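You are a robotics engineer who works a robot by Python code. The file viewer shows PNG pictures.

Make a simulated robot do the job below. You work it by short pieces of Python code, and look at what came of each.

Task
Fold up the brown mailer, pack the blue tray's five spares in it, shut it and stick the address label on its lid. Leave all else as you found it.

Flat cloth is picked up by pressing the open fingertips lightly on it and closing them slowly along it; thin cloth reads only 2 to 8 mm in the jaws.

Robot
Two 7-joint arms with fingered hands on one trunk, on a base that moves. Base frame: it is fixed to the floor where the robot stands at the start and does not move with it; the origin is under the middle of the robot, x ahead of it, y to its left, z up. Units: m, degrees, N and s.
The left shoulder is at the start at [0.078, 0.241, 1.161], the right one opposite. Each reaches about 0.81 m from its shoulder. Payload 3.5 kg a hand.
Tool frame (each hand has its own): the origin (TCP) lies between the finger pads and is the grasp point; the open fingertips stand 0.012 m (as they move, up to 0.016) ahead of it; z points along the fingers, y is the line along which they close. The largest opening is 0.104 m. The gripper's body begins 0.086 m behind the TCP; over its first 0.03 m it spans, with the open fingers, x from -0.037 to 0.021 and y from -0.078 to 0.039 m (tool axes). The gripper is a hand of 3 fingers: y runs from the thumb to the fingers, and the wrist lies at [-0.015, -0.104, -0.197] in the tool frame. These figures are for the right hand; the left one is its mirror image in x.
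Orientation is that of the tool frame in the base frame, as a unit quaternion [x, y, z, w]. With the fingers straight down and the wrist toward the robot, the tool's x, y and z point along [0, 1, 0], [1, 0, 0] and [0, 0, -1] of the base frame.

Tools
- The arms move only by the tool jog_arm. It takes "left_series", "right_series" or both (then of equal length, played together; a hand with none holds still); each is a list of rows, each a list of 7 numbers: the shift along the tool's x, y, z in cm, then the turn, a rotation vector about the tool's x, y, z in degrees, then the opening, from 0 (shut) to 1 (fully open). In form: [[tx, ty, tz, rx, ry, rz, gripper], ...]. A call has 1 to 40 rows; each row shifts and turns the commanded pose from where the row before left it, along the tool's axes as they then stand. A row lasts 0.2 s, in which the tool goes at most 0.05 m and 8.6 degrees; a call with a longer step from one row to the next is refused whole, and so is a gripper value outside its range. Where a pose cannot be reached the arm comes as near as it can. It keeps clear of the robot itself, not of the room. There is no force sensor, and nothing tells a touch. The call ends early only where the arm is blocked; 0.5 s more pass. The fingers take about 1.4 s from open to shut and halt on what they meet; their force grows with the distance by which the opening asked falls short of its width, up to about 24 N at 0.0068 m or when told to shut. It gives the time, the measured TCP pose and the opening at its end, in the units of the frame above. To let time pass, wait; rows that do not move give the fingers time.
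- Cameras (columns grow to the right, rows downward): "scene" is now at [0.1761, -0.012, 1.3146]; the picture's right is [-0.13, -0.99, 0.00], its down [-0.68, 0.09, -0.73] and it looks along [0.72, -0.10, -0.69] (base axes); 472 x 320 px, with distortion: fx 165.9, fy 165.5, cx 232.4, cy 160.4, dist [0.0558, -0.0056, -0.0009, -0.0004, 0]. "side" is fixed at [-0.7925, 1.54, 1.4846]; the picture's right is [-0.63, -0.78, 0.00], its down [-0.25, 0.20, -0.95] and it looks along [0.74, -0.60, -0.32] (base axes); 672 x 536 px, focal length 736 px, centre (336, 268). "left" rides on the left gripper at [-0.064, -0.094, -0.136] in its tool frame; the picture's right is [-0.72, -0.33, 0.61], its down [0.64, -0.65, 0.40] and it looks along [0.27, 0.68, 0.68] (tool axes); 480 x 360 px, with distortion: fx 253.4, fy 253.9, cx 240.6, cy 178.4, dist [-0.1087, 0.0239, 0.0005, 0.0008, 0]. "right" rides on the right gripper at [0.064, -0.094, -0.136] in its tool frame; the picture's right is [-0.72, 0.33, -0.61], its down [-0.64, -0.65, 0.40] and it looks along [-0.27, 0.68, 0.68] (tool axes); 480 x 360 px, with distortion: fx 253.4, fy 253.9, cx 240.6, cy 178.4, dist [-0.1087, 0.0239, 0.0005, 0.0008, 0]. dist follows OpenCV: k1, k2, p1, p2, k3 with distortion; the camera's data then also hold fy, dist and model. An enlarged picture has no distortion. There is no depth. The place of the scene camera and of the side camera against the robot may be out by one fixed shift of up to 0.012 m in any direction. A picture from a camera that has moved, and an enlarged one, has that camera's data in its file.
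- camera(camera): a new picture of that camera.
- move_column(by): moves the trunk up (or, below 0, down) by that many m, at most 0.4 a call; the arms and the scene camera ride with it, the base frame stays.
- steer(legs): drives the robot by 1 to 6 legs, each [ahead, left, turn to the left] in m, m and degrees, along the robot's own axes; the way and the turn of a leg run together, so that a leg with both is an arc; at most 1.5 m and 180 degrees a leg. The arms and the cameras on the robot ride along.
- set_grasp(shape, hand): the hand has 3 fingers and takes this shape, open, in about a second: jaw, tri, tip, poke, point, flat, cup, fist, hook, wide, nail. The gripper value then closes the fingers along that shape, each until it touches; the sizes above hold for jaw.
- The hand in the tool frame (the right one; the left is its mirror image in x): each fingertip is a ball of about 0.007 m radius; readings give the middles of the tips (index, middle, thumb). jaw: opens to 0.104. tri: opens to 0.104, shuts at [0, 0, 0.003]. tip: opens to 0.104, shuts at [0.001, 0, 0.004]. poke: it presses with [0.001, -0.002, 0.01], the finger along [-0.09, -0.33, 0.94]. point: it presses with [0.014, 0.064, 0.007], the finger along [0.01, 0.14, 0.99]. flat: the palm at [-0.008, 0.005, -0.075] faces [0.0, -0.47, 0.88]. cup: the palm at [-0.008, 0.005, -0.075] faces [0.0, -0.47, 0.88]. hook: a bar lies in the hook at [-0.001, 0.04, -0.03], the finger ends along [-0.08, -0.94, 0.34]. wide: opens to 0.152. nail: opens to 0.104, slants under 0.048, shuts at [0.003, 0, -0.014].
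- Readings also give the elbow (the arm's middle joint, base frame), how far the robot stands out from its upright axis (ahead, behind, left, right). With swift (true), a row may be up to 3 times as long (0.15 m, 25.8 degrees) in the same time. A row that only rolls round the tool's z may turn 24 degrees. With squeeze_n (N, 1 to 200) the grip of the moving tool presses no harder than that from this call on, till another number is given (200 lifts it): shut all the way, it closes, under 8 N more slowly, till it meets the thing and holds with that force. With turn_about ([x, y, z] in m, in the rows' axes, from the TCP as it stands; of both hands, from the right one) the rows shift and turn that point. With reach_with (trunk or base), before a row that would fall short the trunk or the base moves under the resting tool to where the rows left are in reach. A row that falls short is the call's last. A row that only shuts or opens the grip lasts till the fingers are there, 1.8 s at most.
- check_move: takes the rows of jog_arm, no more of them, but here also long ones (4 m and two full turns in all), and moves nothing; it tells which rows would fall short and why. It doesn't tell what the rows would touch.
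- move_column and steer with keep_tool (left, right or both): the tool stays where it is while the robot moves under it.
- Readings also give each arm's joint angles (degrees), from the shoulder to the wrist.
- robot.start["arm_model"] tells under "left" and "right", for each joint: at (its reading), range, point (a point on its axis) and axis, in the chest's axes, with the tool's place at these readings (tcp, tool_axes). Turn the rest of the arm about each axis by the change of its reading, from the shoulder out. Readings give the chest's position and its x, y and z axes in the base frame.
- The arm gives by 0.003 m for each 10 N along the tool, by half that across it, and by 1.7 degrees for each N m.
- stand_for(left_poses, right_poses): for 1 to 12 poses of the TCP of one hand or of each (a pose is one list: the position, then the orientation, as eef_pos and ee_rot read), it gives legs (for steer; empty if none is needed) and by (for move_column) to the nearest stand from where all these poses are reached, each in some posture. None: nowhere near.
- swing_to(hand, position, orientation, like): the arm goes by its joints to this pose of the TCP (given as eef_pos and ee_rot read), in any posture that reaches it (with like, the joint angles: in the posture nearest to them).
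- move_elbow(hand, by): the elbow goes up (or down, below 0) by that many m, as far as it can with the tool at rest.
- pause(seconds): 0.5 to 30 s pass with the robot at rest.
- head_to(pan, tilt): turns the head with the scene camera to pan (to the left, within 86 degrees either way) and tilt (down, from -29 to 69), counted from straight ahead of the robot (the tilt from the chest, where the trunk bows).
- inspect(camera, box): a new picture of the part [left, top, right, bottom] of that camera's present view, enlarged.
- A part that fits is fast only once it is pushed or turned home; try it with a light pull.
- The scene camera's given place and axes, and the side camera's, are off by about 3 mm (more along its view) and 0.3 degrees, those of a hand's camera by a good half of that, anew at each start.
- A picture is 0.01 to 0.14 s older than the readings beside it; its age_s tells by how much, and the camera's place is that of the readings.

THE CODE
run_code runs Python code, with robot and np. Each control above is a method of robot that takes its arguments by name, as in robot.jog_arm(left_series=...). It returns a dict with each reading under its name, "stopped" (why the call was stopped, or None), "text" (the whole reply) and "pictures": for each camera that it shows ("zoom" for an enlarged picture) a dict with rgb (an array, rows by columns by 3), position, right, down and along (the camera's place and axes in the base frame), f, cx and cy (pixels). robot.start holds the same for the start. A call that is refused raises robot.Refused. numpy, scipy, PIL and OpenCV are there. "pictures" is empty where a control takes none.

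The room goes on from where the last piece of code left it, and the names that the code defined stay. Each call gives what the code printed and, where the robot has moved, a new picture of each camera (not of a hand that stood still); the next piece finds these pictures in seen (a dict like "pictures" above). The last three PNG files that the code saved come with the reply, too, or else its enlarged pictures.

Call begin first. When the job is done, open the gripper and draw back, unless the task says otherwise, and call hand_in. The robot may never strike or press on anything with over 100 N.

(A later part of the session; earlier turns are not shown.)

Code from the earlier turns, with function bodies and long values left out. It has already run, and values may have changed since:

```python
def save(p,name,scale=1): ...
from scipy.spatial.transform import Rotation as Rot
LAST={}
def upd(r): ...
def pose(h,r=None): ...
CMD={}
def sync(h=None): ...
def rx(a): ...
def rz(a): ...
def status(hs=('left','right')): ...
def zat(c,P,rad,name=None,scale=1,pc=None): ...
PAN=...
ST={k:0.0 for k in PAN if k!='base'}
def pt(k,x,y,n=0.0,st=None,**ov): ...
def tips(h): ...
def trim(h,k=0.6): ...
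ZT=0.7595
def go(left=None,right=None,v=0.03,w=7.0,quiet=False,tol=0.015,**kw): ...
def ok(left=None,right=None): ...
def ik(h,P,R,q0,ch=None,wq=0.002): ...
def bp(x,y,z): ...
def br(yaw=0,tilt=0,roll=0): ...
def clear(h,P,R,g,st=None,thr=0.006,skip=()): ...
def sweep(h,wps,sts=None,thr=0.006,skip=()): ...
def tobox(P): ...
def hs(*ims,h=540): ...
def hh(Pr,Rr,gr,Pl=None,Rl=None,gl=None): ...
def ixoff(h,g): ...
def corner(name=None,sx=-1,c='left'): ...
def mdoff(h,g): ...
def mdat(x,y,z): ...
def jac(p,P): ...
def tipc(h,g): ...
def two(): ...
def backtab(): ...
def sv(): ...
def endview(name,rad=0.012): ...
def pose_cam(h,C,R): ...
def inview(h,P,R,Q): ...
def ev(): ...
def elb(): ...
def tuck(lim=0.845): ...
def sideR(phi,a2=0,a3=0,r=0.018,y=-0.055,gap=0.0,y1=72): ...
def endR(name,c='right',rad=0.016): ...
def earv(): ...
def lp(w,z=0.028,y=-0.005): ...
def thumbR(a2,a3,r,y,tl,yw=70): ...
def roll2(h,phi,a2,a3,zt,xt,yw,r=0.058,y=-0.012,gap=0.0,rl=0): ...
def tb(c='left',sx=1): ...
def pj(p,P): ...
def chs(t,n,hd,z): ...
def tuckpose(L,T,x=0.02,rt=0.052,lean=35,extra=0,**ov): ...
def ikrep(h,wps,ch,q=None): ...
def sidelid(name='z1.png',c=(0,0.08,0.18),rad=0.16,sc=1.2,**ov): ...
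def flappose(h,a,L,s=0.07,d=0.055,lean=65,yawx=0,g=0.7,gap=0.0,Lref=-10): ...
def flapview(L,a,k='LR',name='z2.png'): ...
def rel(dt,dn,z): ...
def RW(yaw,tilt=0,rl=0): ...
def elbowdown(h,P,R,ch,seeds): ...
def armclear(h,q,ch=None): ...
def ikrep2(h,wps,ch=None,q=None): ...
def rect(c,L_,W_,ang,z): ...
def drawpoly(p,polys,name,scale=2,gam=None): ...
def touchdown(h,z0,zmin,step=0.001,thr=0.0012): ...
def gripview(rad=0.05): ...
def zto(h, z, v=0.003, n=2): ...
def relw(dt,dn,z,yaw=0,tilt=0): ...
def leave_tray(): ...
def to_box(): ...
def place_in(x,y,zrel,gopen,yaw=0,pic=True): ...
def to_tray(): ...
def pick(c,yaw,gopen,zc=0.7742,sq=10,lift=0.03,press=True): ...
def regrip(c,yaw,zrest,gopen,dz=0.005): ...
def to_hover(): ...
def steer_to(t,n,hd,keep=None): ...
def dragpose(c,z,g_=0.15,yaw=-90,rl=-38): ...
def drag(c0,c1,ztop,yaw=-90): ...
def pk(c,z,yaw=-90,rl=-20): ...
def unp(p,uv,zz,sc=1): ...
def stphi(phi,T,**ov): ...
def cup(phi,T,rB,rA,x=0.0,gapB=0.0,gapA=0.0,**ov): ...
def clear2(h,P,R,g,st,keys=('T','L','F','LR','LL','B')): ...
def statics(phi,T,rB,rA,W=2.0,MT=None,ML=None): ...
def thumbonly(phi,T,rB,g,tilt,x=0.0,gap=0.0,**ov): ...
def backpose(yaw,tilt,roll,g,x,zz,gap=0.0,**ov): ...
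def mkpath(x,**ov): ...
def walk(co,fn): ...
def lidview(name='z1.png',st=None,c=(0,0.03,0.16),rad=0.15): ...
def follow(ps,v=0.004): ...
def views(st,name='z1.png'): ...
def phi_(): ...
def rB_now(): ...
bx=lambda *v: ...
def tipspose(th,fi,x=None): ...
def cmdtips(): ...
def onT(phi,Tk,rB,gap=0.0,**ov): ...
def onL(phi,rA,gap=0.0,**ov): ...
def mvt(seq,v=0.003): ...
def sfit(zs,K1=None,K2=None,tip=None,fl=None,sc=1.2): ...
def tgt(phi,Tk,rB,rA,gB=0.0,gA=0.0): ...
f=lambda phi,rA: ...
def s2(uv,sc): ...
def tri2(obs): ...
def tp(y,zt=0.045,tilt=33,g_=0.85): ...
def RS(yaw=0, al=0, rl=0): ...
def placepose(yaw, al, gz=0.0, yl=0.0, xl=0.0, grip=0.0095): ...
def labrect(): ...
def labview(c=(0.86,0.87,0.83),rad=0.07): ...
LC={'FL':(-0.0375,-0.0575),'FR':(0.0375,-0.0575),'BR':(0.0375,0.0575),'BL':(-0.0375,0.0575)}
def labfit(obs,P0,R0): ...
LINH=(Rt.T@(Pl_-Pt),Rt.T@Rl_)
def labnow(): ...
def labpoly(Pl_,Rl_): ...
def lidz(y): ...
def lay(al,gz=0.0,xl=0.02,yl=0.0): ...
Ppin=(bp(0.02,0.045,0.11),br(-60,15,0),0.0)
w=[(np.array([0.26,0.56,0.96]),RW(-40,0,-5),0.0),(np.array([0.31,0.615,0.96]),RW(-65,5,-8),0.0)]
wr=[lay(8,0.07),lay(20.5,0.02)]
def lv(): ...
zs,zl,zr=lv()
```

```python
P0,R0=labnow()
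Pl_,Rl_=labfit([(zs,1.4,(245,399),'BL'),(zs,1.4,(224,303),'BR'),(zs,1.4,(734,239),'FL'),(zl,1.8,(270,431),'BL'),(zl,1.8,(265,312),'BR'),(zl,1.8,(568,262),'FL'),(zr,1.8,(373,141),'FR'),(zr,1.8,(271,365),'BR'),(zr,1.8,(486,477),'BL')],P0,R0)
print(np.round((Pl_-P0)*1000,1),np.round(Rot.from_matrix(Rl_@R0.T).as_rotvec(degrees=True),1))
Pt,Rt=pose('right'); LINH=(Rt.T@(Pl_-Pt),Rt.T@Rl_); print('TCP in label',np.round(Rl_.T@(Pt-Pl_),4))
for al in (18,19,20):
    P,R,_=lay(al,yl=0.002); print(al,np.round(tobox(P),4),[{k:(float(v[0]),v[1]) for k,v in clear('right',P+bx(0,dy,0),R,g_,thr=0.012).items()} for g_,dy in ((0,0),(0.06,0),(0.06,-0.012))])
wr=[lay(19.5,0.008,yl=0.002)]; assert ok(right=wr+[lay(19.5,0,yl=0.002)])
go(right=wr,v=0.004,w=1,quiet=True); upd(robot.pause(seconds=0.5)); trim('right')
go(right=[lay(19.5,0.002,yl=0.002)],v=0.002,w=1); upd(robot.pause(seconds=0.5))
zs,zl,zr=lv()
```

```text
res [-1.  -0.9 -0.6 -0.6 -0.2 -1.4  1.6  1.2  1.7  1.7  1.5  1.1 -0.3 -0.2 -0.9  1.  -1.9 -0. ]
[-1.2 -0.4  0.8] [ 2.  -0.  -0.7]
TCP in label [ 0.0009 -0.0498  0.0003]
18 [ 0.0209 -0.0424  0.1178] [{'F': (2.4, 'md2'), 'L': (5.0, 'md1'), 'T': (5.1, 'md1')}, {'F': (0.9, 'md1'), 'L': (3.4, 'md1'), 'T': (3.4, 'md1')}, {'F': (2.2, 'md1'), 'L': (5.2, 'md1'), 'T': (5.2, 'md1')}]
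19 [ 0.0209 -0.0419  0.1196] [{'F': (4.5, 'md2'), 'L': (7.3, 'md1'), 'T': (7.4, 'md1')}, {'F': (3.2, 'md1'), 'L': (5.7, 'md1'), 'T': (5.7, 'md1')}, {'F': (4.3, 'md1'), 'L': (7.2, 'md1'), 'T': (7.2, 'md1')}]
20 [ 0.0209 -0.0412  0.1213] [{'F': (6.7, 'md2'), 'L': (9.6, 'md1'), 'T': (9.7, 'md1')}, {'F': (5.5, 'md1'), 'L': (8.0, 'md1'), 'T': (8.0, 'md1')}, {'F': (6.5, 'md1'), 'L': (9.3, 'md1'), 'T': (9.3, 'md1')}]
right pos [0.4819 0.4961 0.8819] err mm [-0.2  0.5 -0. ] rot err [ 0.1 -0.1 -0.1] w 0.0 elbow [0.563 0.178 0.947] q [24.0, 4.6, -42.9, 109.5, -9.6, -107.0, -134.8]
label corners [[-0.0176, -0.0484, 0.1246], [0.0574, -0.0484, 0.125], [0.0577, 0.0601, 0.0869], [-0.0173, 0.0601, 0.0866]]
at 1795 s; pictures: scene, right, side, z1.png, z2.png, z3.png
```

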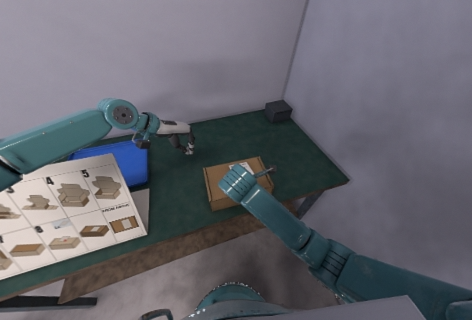

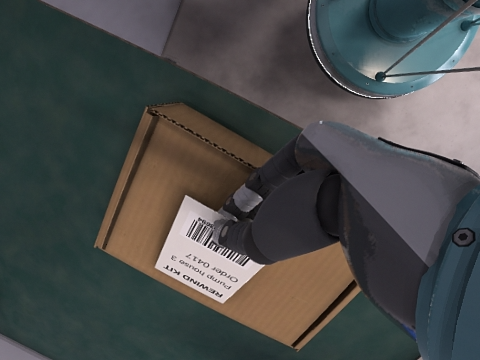

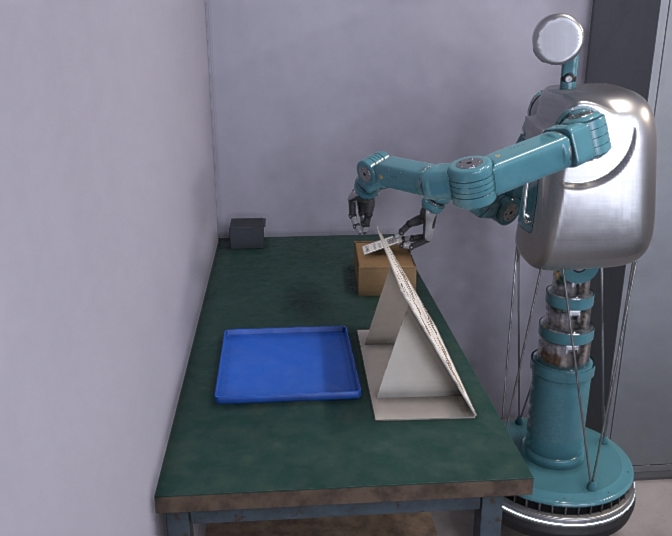

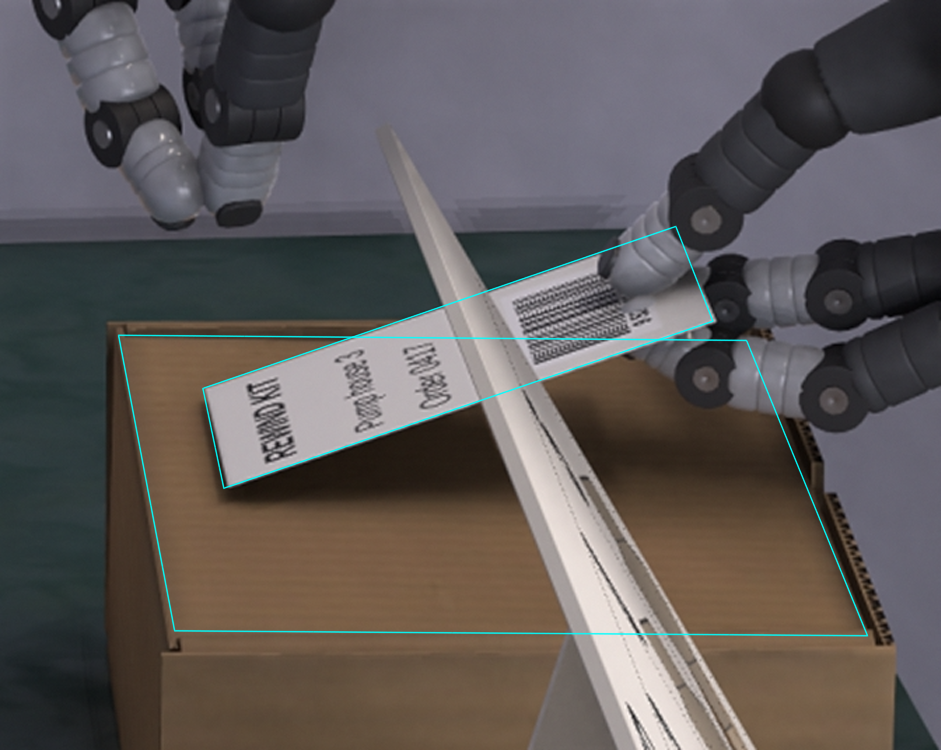

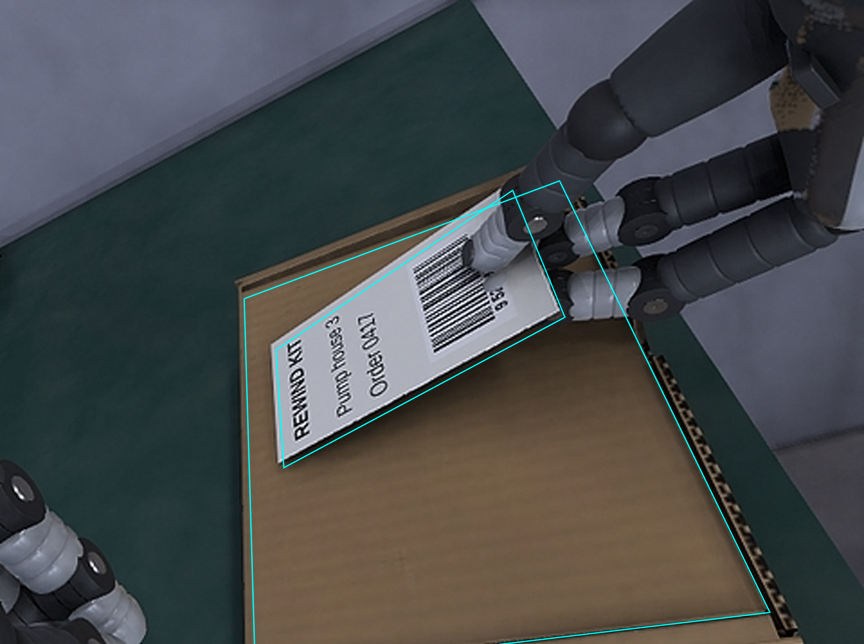

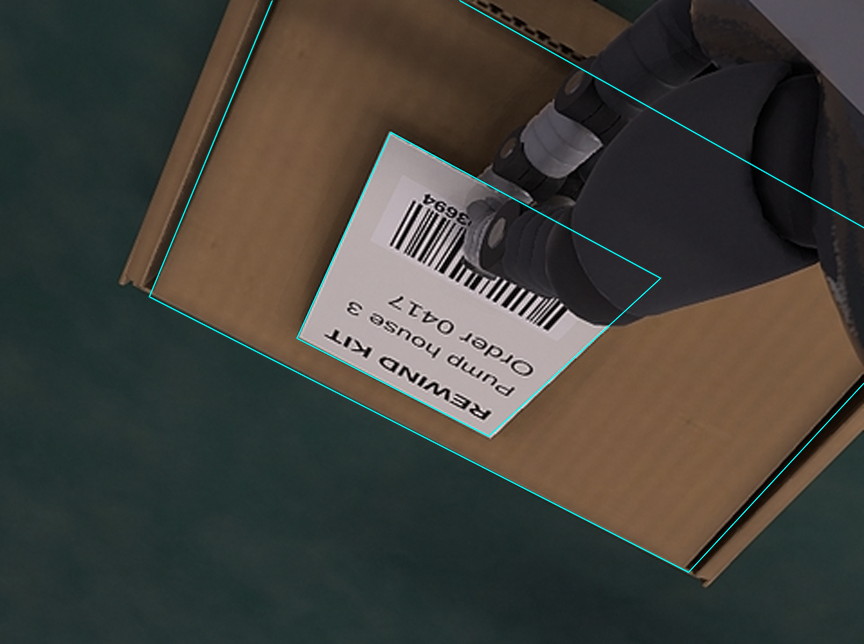

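```python
P,R=CMD['right']
go(right=[(P+[0,0,-0.002],R,0.0)],v=0.001,quiet=True); upd(robot.pause(seconds=0.5))
P,R=CMD['right']; Qhold=labpoly(*labnow())
go(right=[(P,R,0.06)],quiet=True); upd(robot.pause(seconds=1.3)); status(('right',)); print([np.round(tobox(t_),4) for t_ in tips('right')])
def lv2():
    lid=np.array([pt('L',x,y,-0.0012) for x,y in PAN['L'][3]])
    goal=np.array([bp(0.02+x,y,lidz(y)) for x,y in LC.values()])
    zs=zat('side',bp(0.02,0,0.10),0.085); drawpoly(zs,[Qhold],'z1.png',1.4)
    zl=zat('left',bp(0.02,0,0.10),0.12); drawpoly(zl,[goal],'z2.png',1.8)
    return zs,zl
zs,zl=lv2()
```

```text
right pos [0.4822 0.4962 0.8796] err mm [ 0.1  0.6 -0.3] rot err [ 0.2 -0.3 -0. ] w 0.0068 elbow [0.564 0.175 0.95 ] q [23.7, 4.8, -42.9, 109.4, -9.7, -106.6, -134.8]
[array([ 0.0283, -0.0436,  0.1102]), array([ 0.0104, -0.0394,  0.1088]), array([ 0.0217, -0.033 ,  0.1286])]
at 1798 s; pictures: scene, right, side, z1.png, z2.png
```

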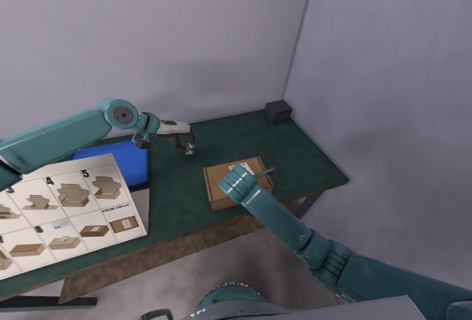

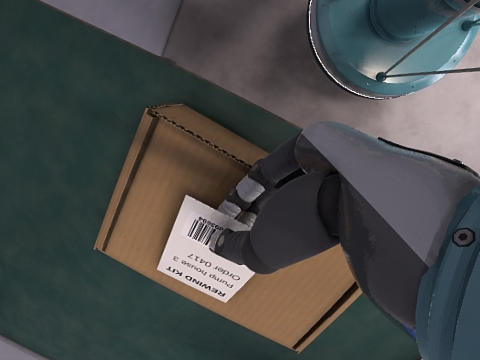

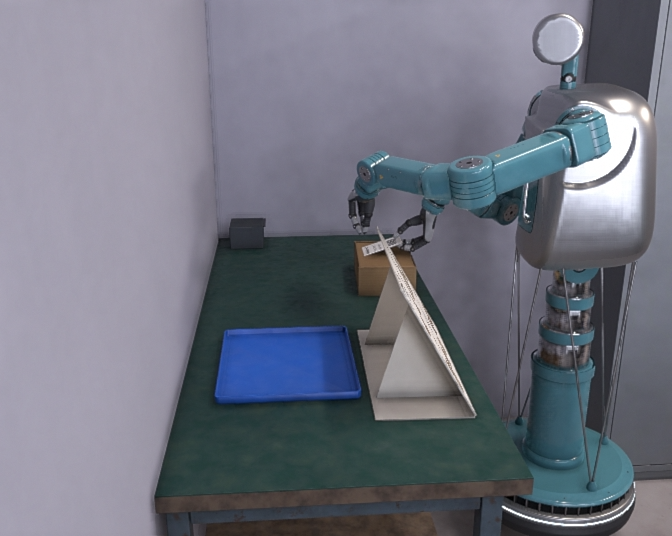

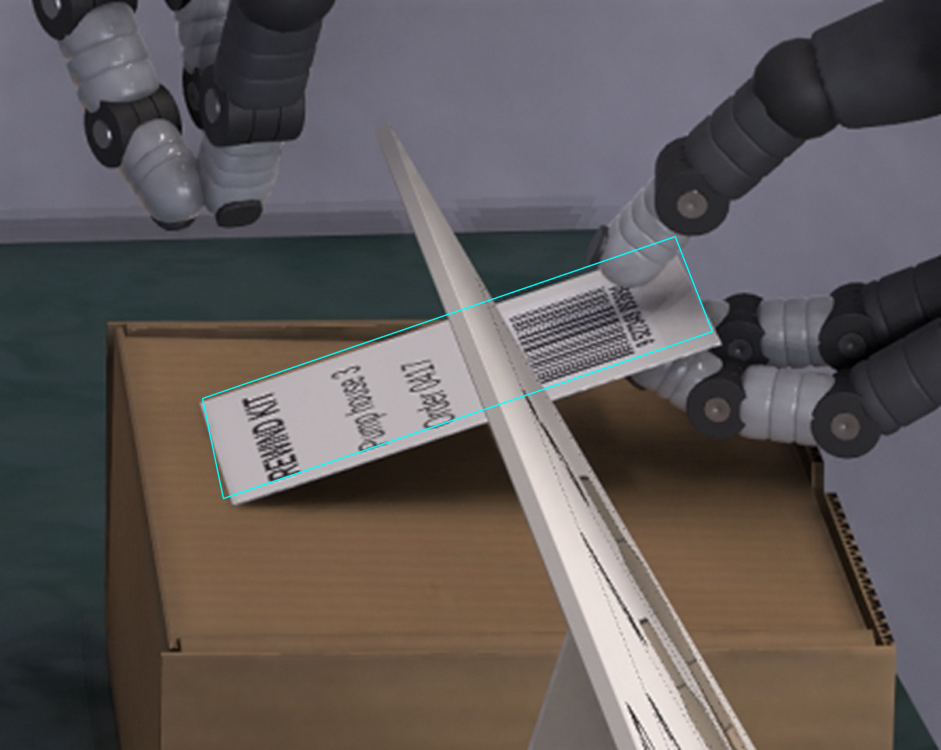

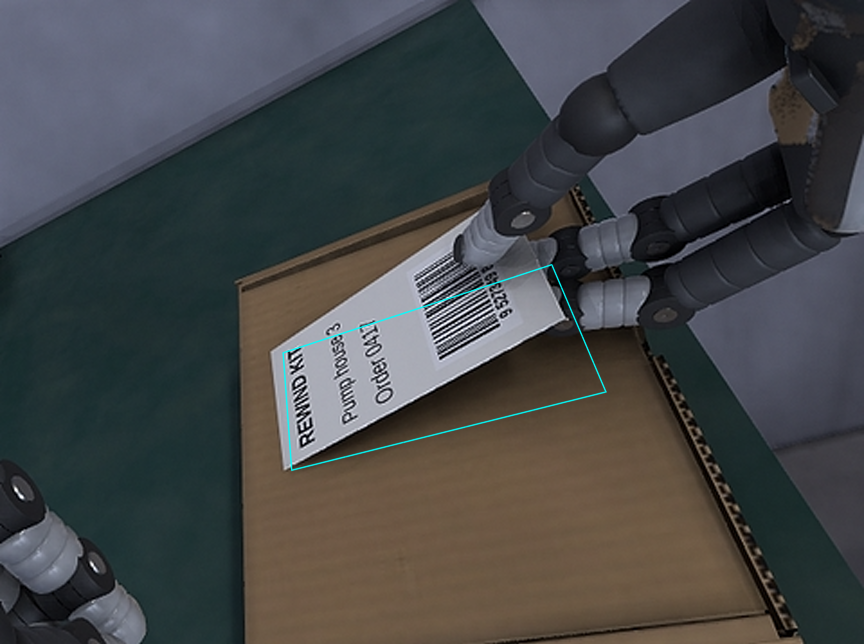

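```python
P,R=CMD['right']
go(right=[(P+bx(0,-0.004,0.0005),R,0.06)],v=0.002); upd(robot.pause(seconds=0.5))
zs,zl=lv2()
```

```text
right pos [0.4829 0.4917 0.8801] err mm [ 1.   0.1 -0.3] rot err [ 0.2 -0.3 -0. ] w 0.0068 elbow [0.568 0.178 0.949] q [23.3, 5.1, -43.1, 110.2, -9.9, -106.9, -134.7]
at 1800 s; pictures: scene, right, side, z1.png, z2.png
```

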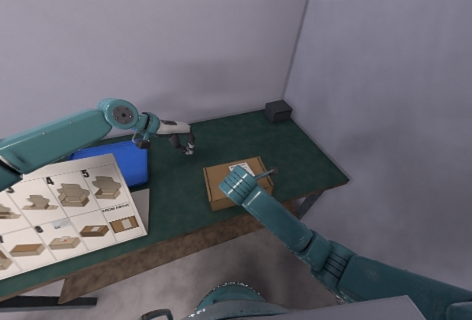

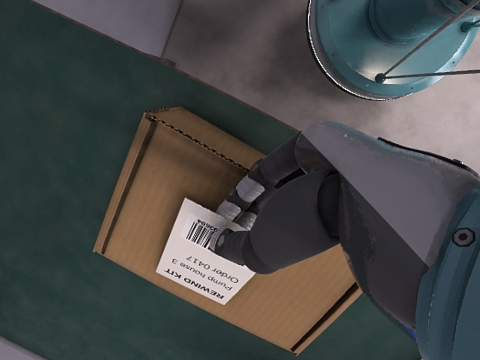

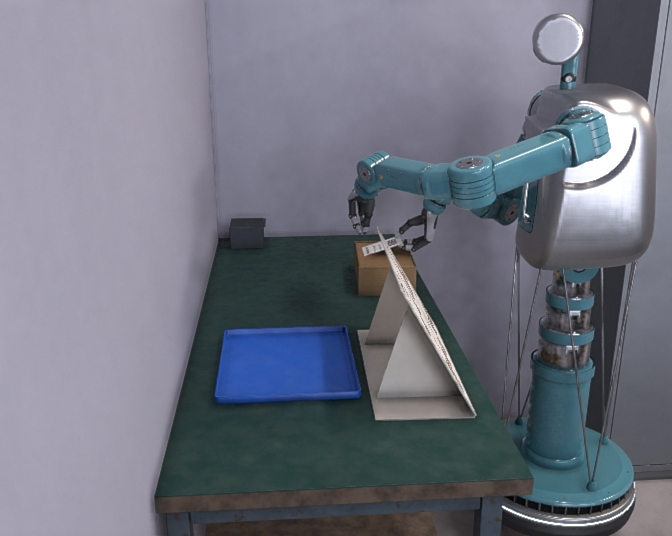

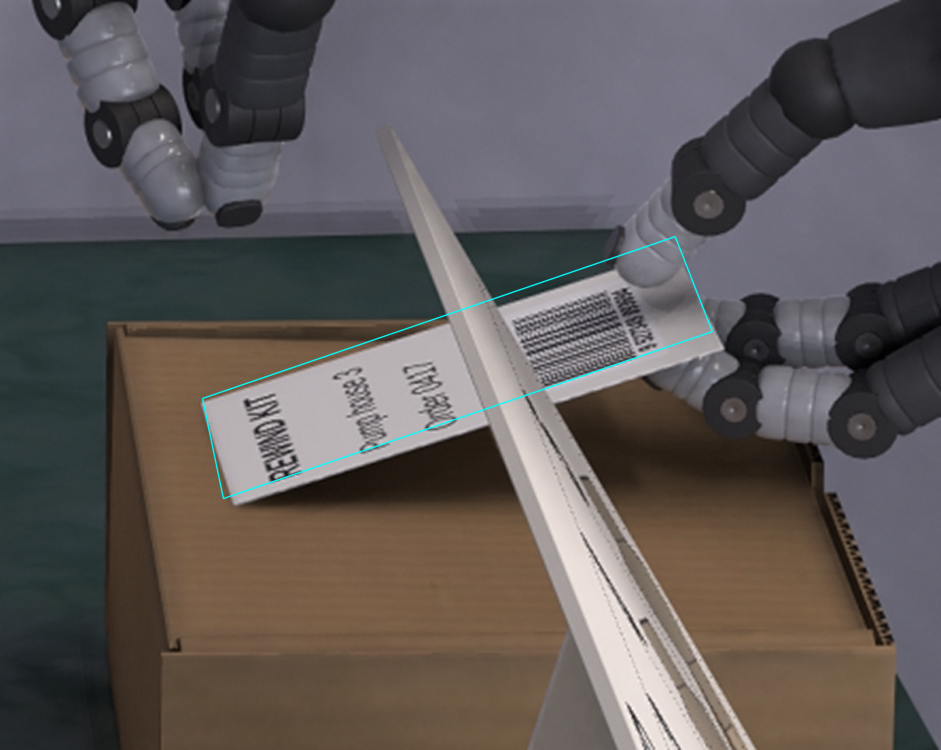

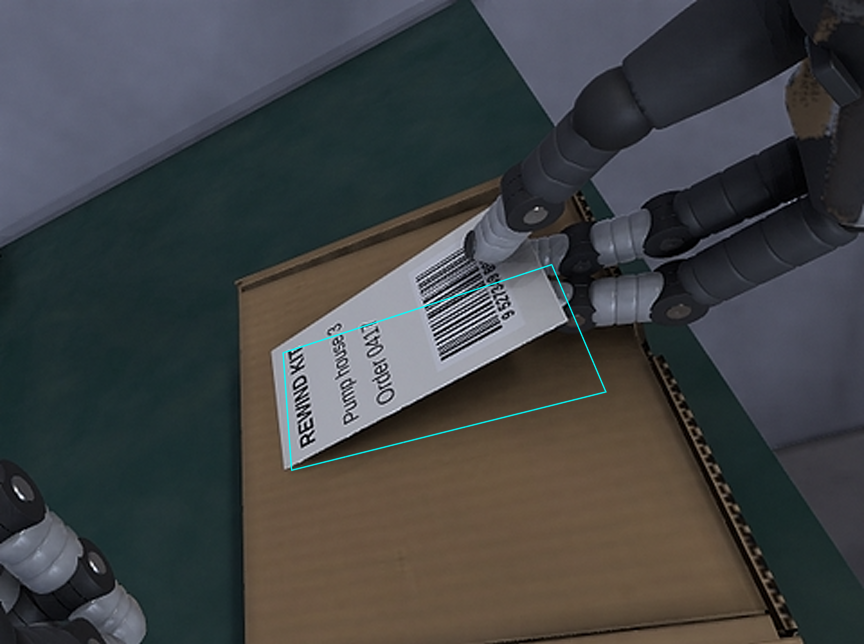

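```python
P,R=CMD['right']
wr=[(P+bx(0,-0.008,0.0),R,0.06),(P+bx(0,-0.024,-0.002),R,0.06)]
sweep('right',wr,thr=0.015); assert ok(right=wr)
go(right=wr,v=0.0015); upd(robot.pause(seconds=1.0))
zs,zl=lv2()
```

```text
sweep right {'F': (5.9, 'md1', 0), 'L': (8.7, 'md1', 1), 'T': (8.7, 'md1', 1)}
right pos [0.482  0.4675 0.8795] err mm [ 1.1 -0.2  1.1] rot err [ 0.2 -0.3 -0. ] w 0.0068 elbow [0.573 0.16  0.944] q [20.3, 6.7, -44.7, 115.0, -11.1, -108.7, -133.4]
at 1804 s; pictures: scene, right, side, z1.png, z2.png
```

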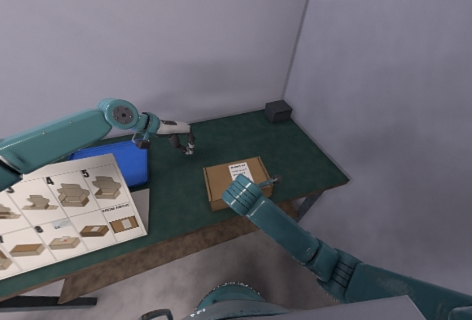

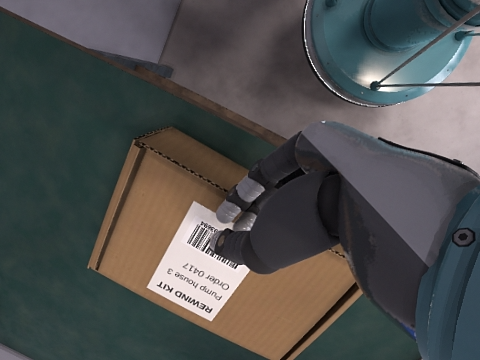

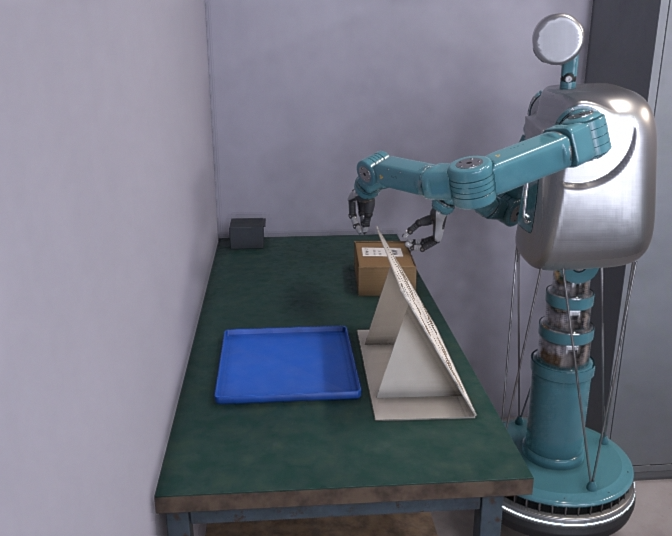

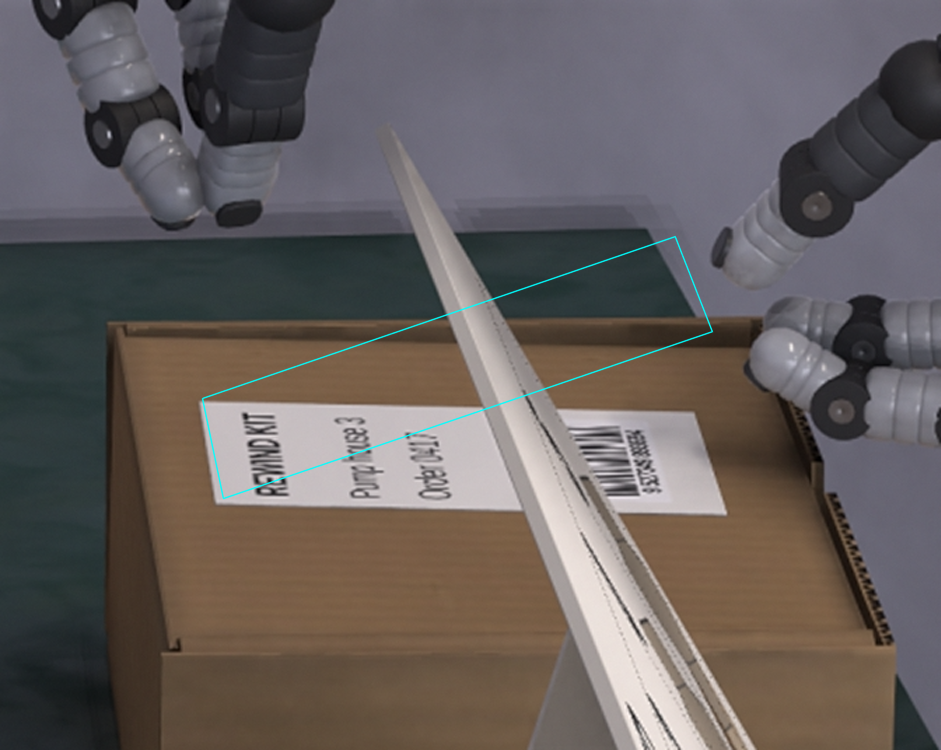

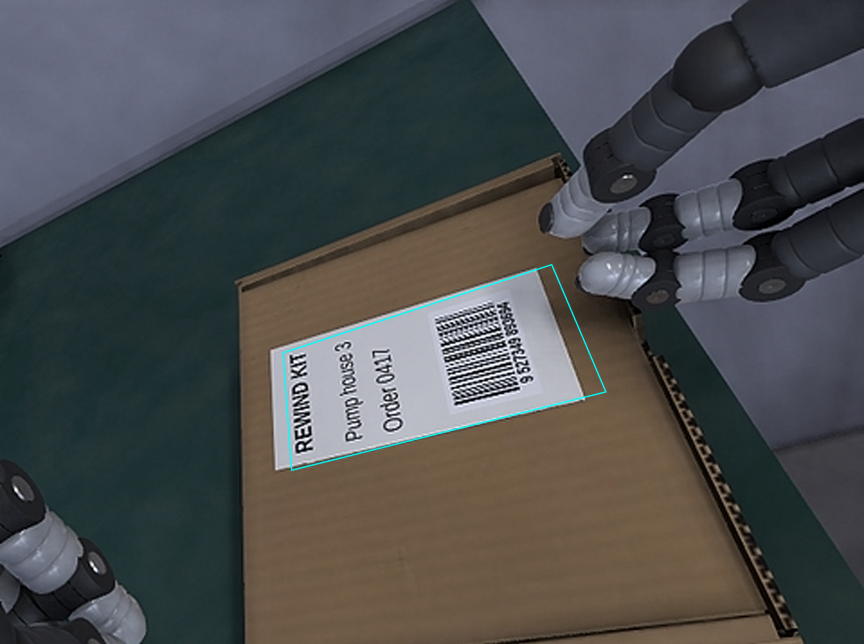

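```python
P,R=CMD['right']
wr=[(P+bx(0.01,-0.01,0.03),R,0.1),(np.array([0.64,0.50,0.95]),RS(-17,10),0.3)]
ikrep('right',wr,None); assert ok(right=wr); go(right=wr,v=0.015,w=4)
Cs=[tobox(unp(zl,uv,ZT+0.0835,1.8)) for uv in [(275,469),(270,350),(536,270),(584,399)]]; print(np.round(Cs,4))
Cs2=[tobox(unp(zs,uv,ZT+0.0835,1.4)) for uv in [(217,503),(200,401),(695,412),(726,514)]]; print(np.round(Cs2,4))
LCEN=np.mean(Cs,0)[:2]; print(LCEN)
RPr=br(-40,4,0)
def prs(x,y,dz): return (bp(LCEN[0]+x,LCEN[1]+y,lidz(LCEN[1]+y)+0.0118+dz),RPr,0.0)
w=[prs(0,0,0.06),prs(0,0,0.008)]
ikrep2('left',w+[prs(0.03,0.05,0),prs(-0.03,-0.05,0)]); sweep('left',w,thr=0.02); print([hh(*pose('right'),0.3,*prs(x,y,0)) for x,y in ((0.03,0.05),(0.03,-0.05))]); assert ok(left=w+[prs(0.03,0.05,0),prs(-0.03,-0.05,0)])
go(left=w,v=0.015,w=4,squeeze_n=200); upd(robot.pause(seconds=0.5)); trim('left',1.0)
for dz in (0.002,0.0,-0.002,-0.004,-0.0055):
    go(left=[prs(0,0,dz)],v=0.0015,quiet=True); e=(pose('left')[0]-CMD['left'][0])*1000
    print(dz,np.round(e,1),np.round([tobox(t_)[2] for t_ in tips('left')],4))
    if e[2]>3.8: break
upd(robot.pause(seconds=1.5))
zs=zat('side',bp(0.02,0,0.10),0.085,'z1.png',1.4); zl=zat('left',bp(0.02,0,0.085),0.09,'z2.png',1.6)
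```

```text
[  21    7  -43  121  -10 -115 -135] 0.0001 elb [0.575 0.162 0.946] wr [0.416 0.344 1.087]
   [  15   29  -23  128    2  -89 -142] 0.0011 elb [0.685 0.11  0.969] wr [0.568 0.337 1.085]
right pos [0.6406 0.4992 0.9502] err mm [ 0.6 -0.8  0.2] rot err [ 0.  -0.4 -0.1] w 0.032 elbow [0.689 0.113 0.972] q [14.8, 29.5, -24.1, 128.0, 2.1, -88.9, -140.9]
[[-0.0144  0.0647  0.0835]
 [ 0.0627  0.0639  0.0835]
 [ 0.0552 -0.0516  0.0835]
 [-0.0198 -0.0505  0.0835]]
[[-0.0188  0.0616  0.0835]
 [ 0.0586  0.0605  0.0835]
 [ 0.0466 -0.0529  0.0835]
 [-0.0302 -0.0512  0.0835]]
[0.0209 0.0066]
   [ 69   4 -80  83  33 -64  49] 0.0025 elb [0.118 0.417 1.1  ] wr [0.393 0.467 1.104] sign,wall (np.float64(0.148), np.float64(0.508))
   [ 65   3 -83  77  29 -58  49] 0.0002 elb [0.122 0.404 1.078] wr [0.393 0.467 1.052] sign,wall (np.float64(0.147), np.float64(0.508))
   [ 68  -8 -81  52  36 -47  38] 0.0013 elb [0.178 0.396 1.096] wr [0.425 0.516 1.045] sign,wall (np.float64(0.172), np.float64(0.459))
   [ 59  10 -83  93  21 -65  54] 0.0012 elb [0.083 0.393 1.053] wr [0.361 0.418 1.043] sign,wall (np.float64(0.145), np.float64(0.557))
sweep left {'L': (8.1, 'th0', 25)}
[(80.5, 'cuff', 'cam'), (52.7, 'cuff', 'cam')]
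left pos [0.4833 0.5422 0.8633] err mm [-0.8 -1.5  1. ] rot err [-0.   0.1 -0.1] w 0.0 elbow [0.12  0.417 1.1  ] q [70.0, 3.7, -90.1, 77.5, 32.1, -55.1, 55.0]
0.002 [ 0.5  0.6 -0.4] [0.0927 0.0933 0.0956]
0.0 [ 0.8  1.4 -0.4] [0.0907 0.0913 0.0937]
-0.002 [0.9 1.5 1.3] [0.0905 0.091  0.0934]
-0.004 [1.1 1.6 3.1] [0.09   0.0908 0.0932]
-0.0055 [1.2 1.6 4.6] [0.09   0.0908 0.0932]
at 1817 s; pictures: scene, right, left, side, z1.png, z2.png
```

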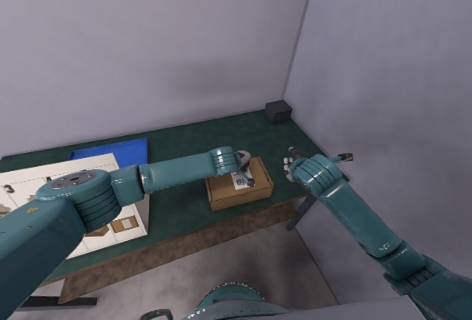

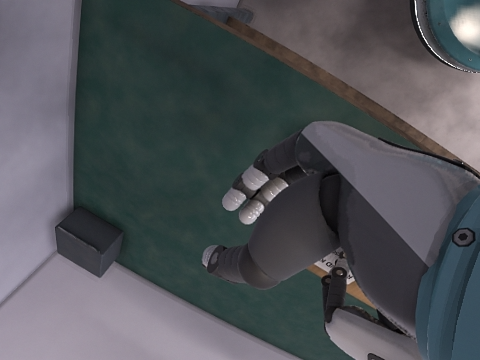

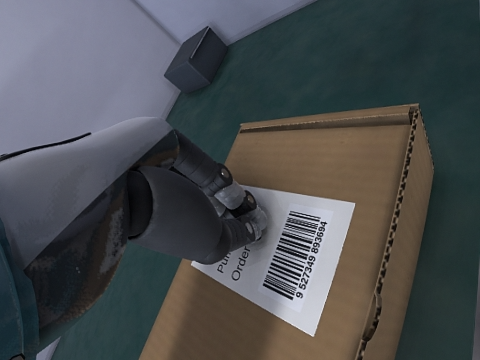

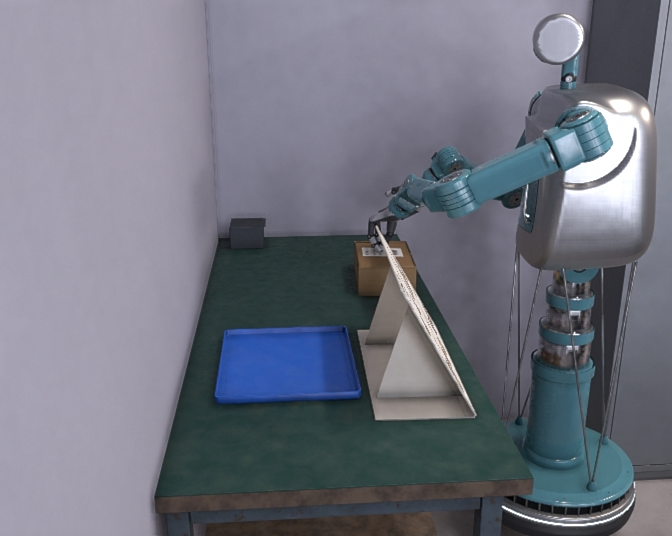

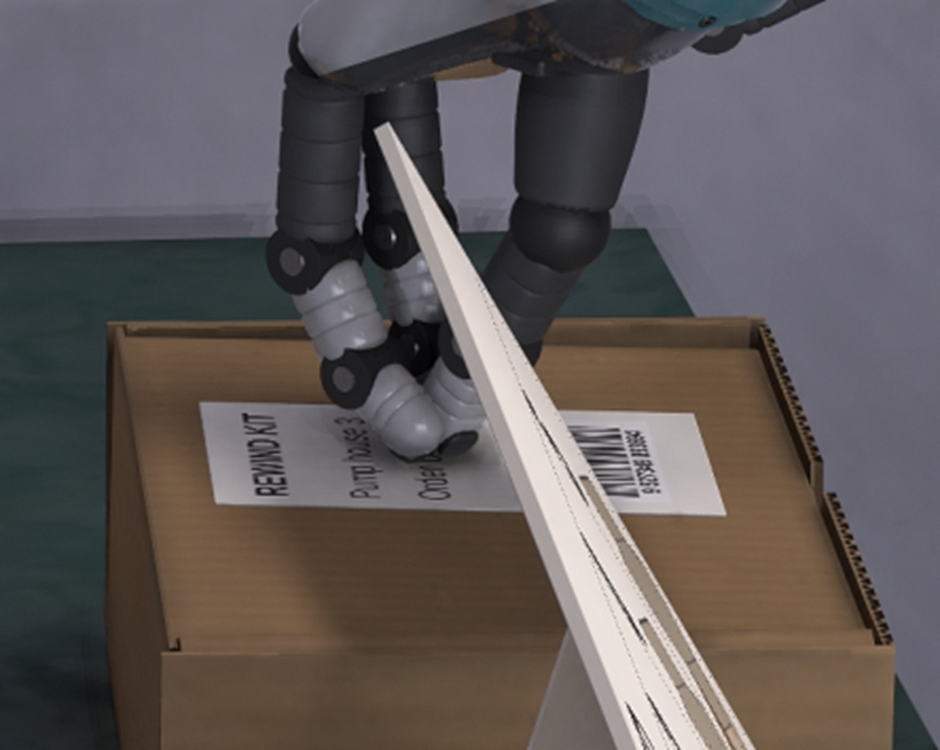

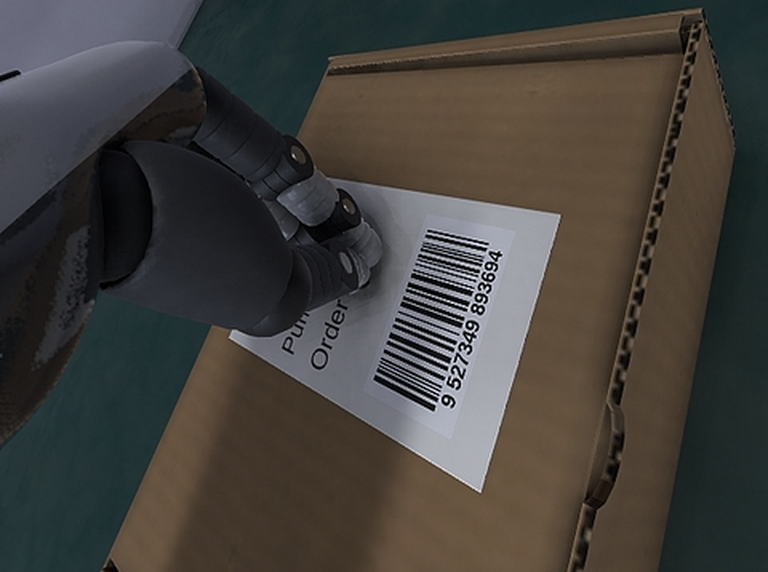

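```python
def lp_(x,y,dz):
    v=rz(-3)@np.array([x,y,0]); return prs(v[0]-0.006,v[1],dz)
pts_=[(0,0.044),(0.025,0.044),(0.025,0.0),(0.025,-0.044),(0,-0.044),(-0.025,-0.044),(-0.025,0.0),(-0.025,0.044)]
go(left=[prs(0,0,0.005)],v=0.003,quiet=True)
for x_,y_ in pts_:
    w=[lp_(x_,y_,0.005)+(0.012,),lp_(x_,y_,-0.0045)+(0.002,)]
    assert ok(left=w); go(left=w,v=0.012,quiet=True); upd(robot.pause(seconds=0.8))
    e=(pose('left')[0]-CMD['left'][0])*1000; print(x_,y_,np.round(e,1),np.round(tobox(tips('left')[0]),4))
    go(left=[lp_(x_,y_,0.005)],v=0.003,quiet=True)
go(left=[lp_(-0.025,0.044,0.03)],v=0.008,quiet=True)
zs=zat('side',bp(0.02,0,0.10),0.085,'z1.png',1.4); zl=zat('left',bp(0.02,0,0.085),0.09,'z2.png',1.6)
```

```text
0 0.044 [1.2 0.1 4.3] [0.025  0.0478 0.0927]
0.025 0.044 [ 0.8 -0.   3.9] [0.0498 0.0459 0.0924]
0.025 0.0 [ 1.1 -0.4  3.4] [0.0477 0.0029 0.0913]
0.025 -0.044 [2.3 1.  2.9] [ 0.0466 -0.0396  0.09  ]
0 -0.044 [0.5 2.8 3. ] [ 0.0198 -0.0365  0.0901]
-0.025 -0.044 [1.9 1.2 4.2] [-0.0037 -0.0368  0.0913]
-0.025 0.0 [1.6 3.4 3.3] [-0.0018  0.0094  0.0912]
-0.025 0.044 [2.  2.4 4.1] [0.0009 0.0523 0.0928]
at 1850 s; pictures: scene, left, side, z1.png, z2.png
```

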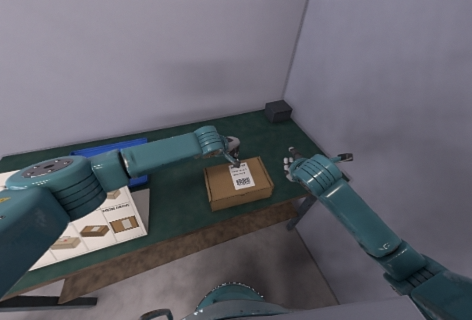

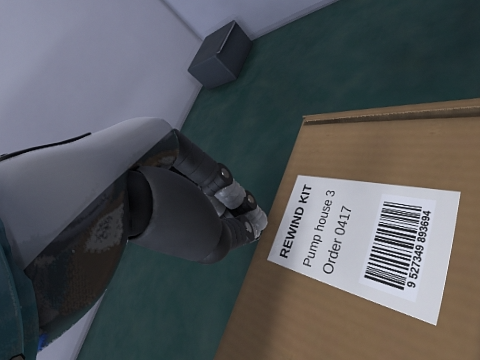

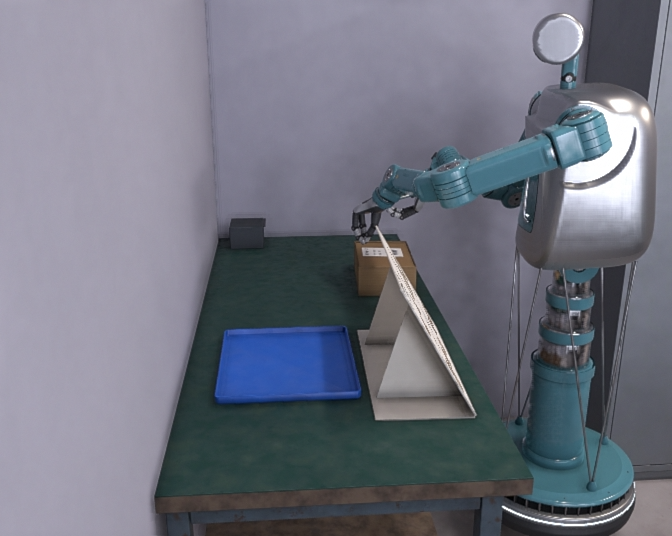

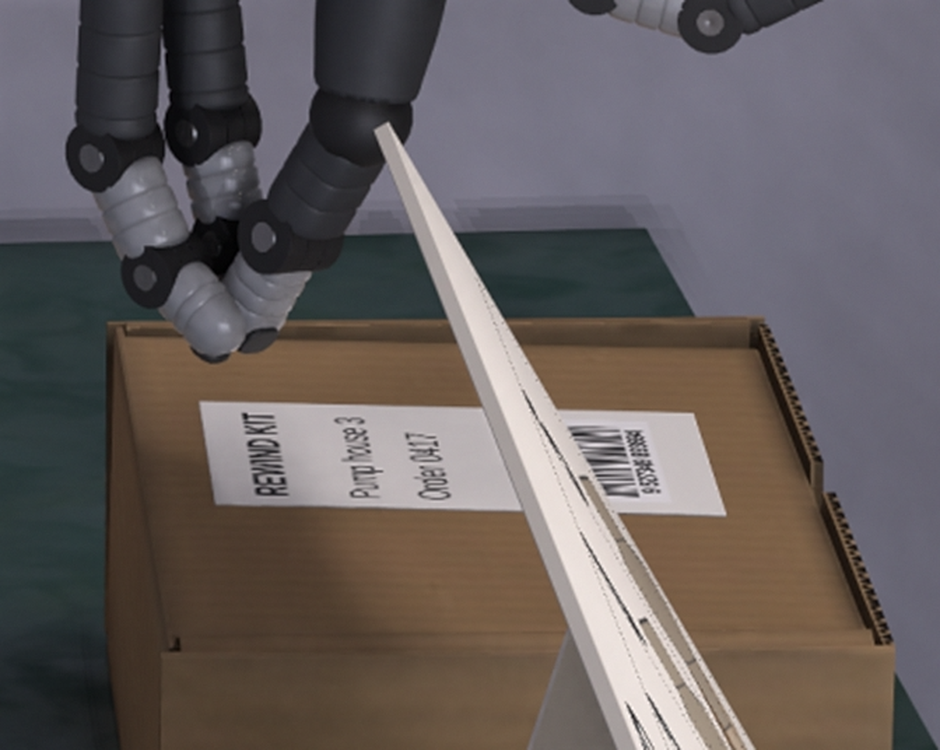

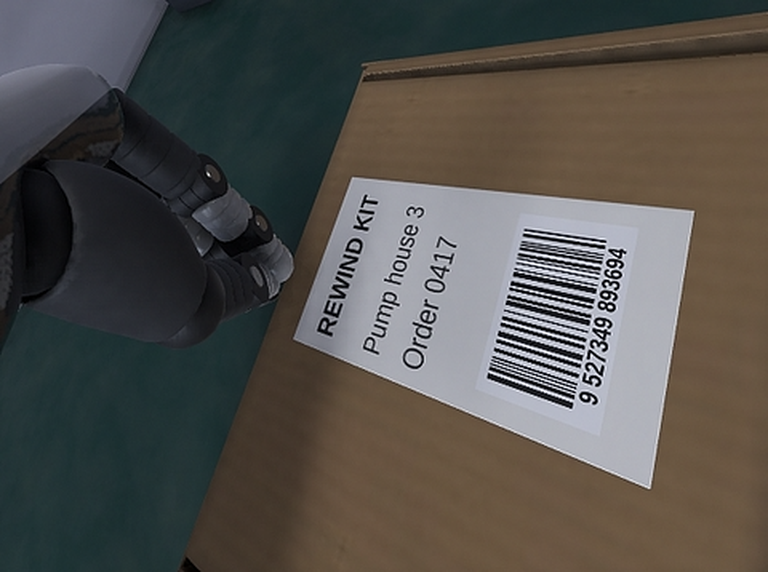

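```python
def corners_now():
    return zat('side',bp(0.02,0,0.10),0.085)
ref=zs['rgb'].copy()
w=[lp_(0,-0.04,0.005)+(0.012,),lp_(0,-0.04,-0.0035)+(0.002,),lp_(0,0.04,-0.003)+(0.004,),lp_(0,0.04,0.005)+(0.003,),lp_(-0.025,0.044,0.03)+(0.008,)]
assert ok(left=w); go(left=w,v=0.01,quiet=True)
zs2=corners_now(); d=np.abs(zs2['rgb'].astype(int)-ref.astype(int)).sum(2)
save(np.hstack([zs2['rgb'],np.dstack([np.clip(d*3,0,255).astype(np.uint8)]*3)]),'z1.png',1.1)
```

```text
too long to check
at 1859 s; pictures: scene, side, z1.png
```

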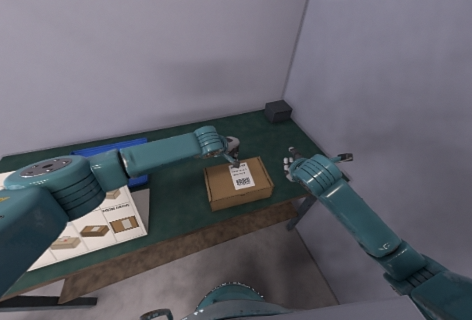

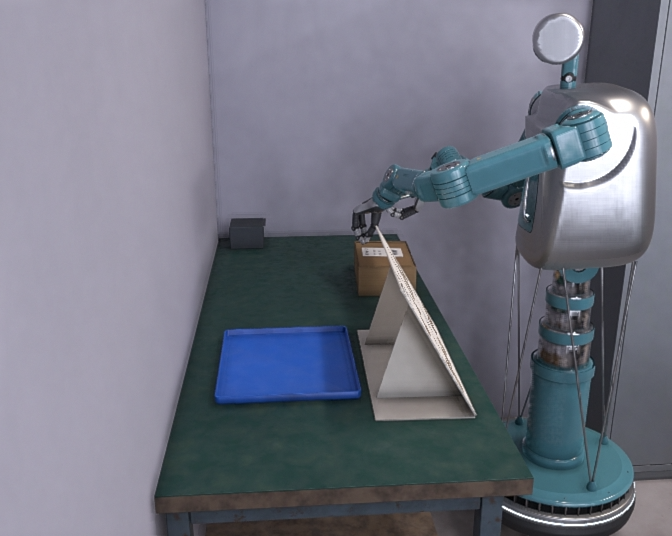

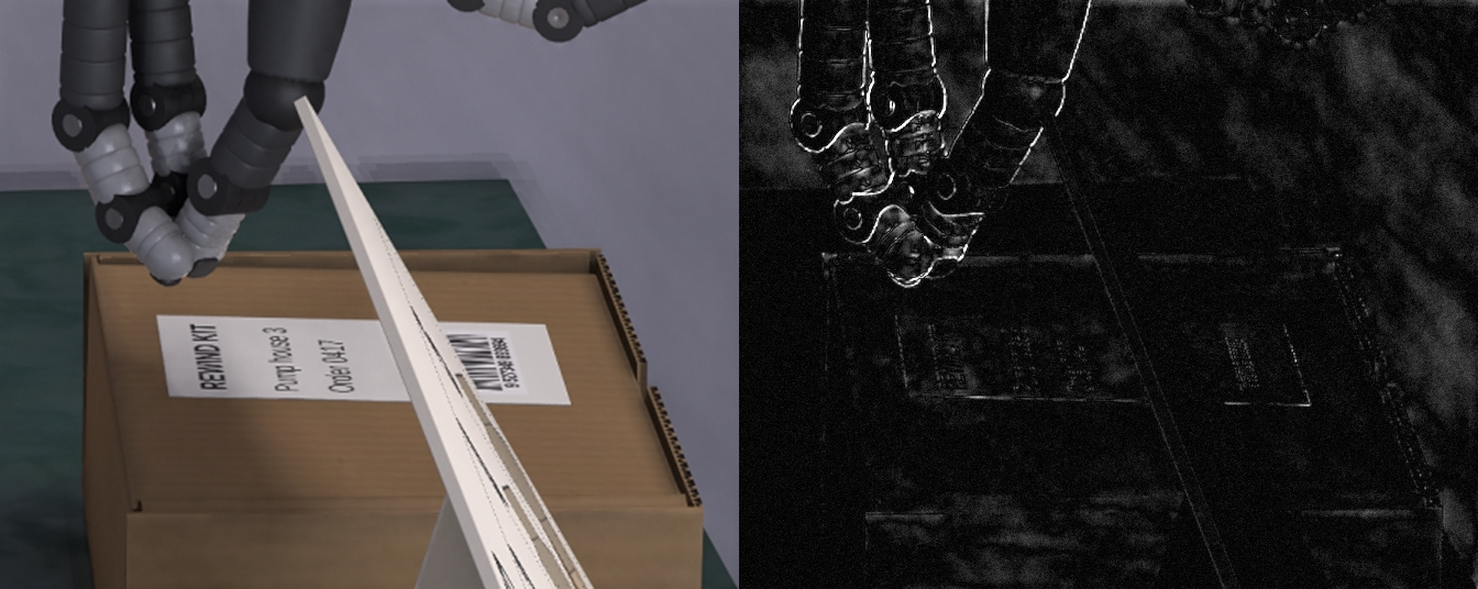

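```python
for x_ in (-0.028,-0.014,0.014,0.028):
    w=[lp_(x_,-0.048,0.006)+(0.014,),lp_(x_,-0.048,-0.004)+(0.002,),lp_(x_,0.046,-0.0035)+(0.005,),lp_(x_,0.046,0.006)+(0.003,)]
    assert ok(left=[w_[:3] for w_ in w]); go(left=w,v=0.01,quiet=True)
w=[lp_(0,0,0.006)+(0.012,),lp_(0,0,-0.007)+(0.002,)]
go(left=w,v=0.01,quiet=True); upd(robot.pause(seconds=2.0)); print(np.round((pose('left')[0]-CMD['left'][0])*1000,1))
go(left=[lp_(0,0,0.006)+(0.003,),lp_(-0.025,0.044,0.03)+(0.008,)],v=0.008,quiet=True)
zs2=corners_now(); d=np.abs(zs2['rgb'].astype(int)-ref.astype(int)).sum(2)
save(np.hstack([zs2['rgb'],np.dstack([np.clip(d*3,0,255).astype(np.uint8)]*3)]),'z1.png',1.1)
```

```text
[-1.   1.3  6.3]
at 1896 s; pictures: scene, left, side, z1.png
```

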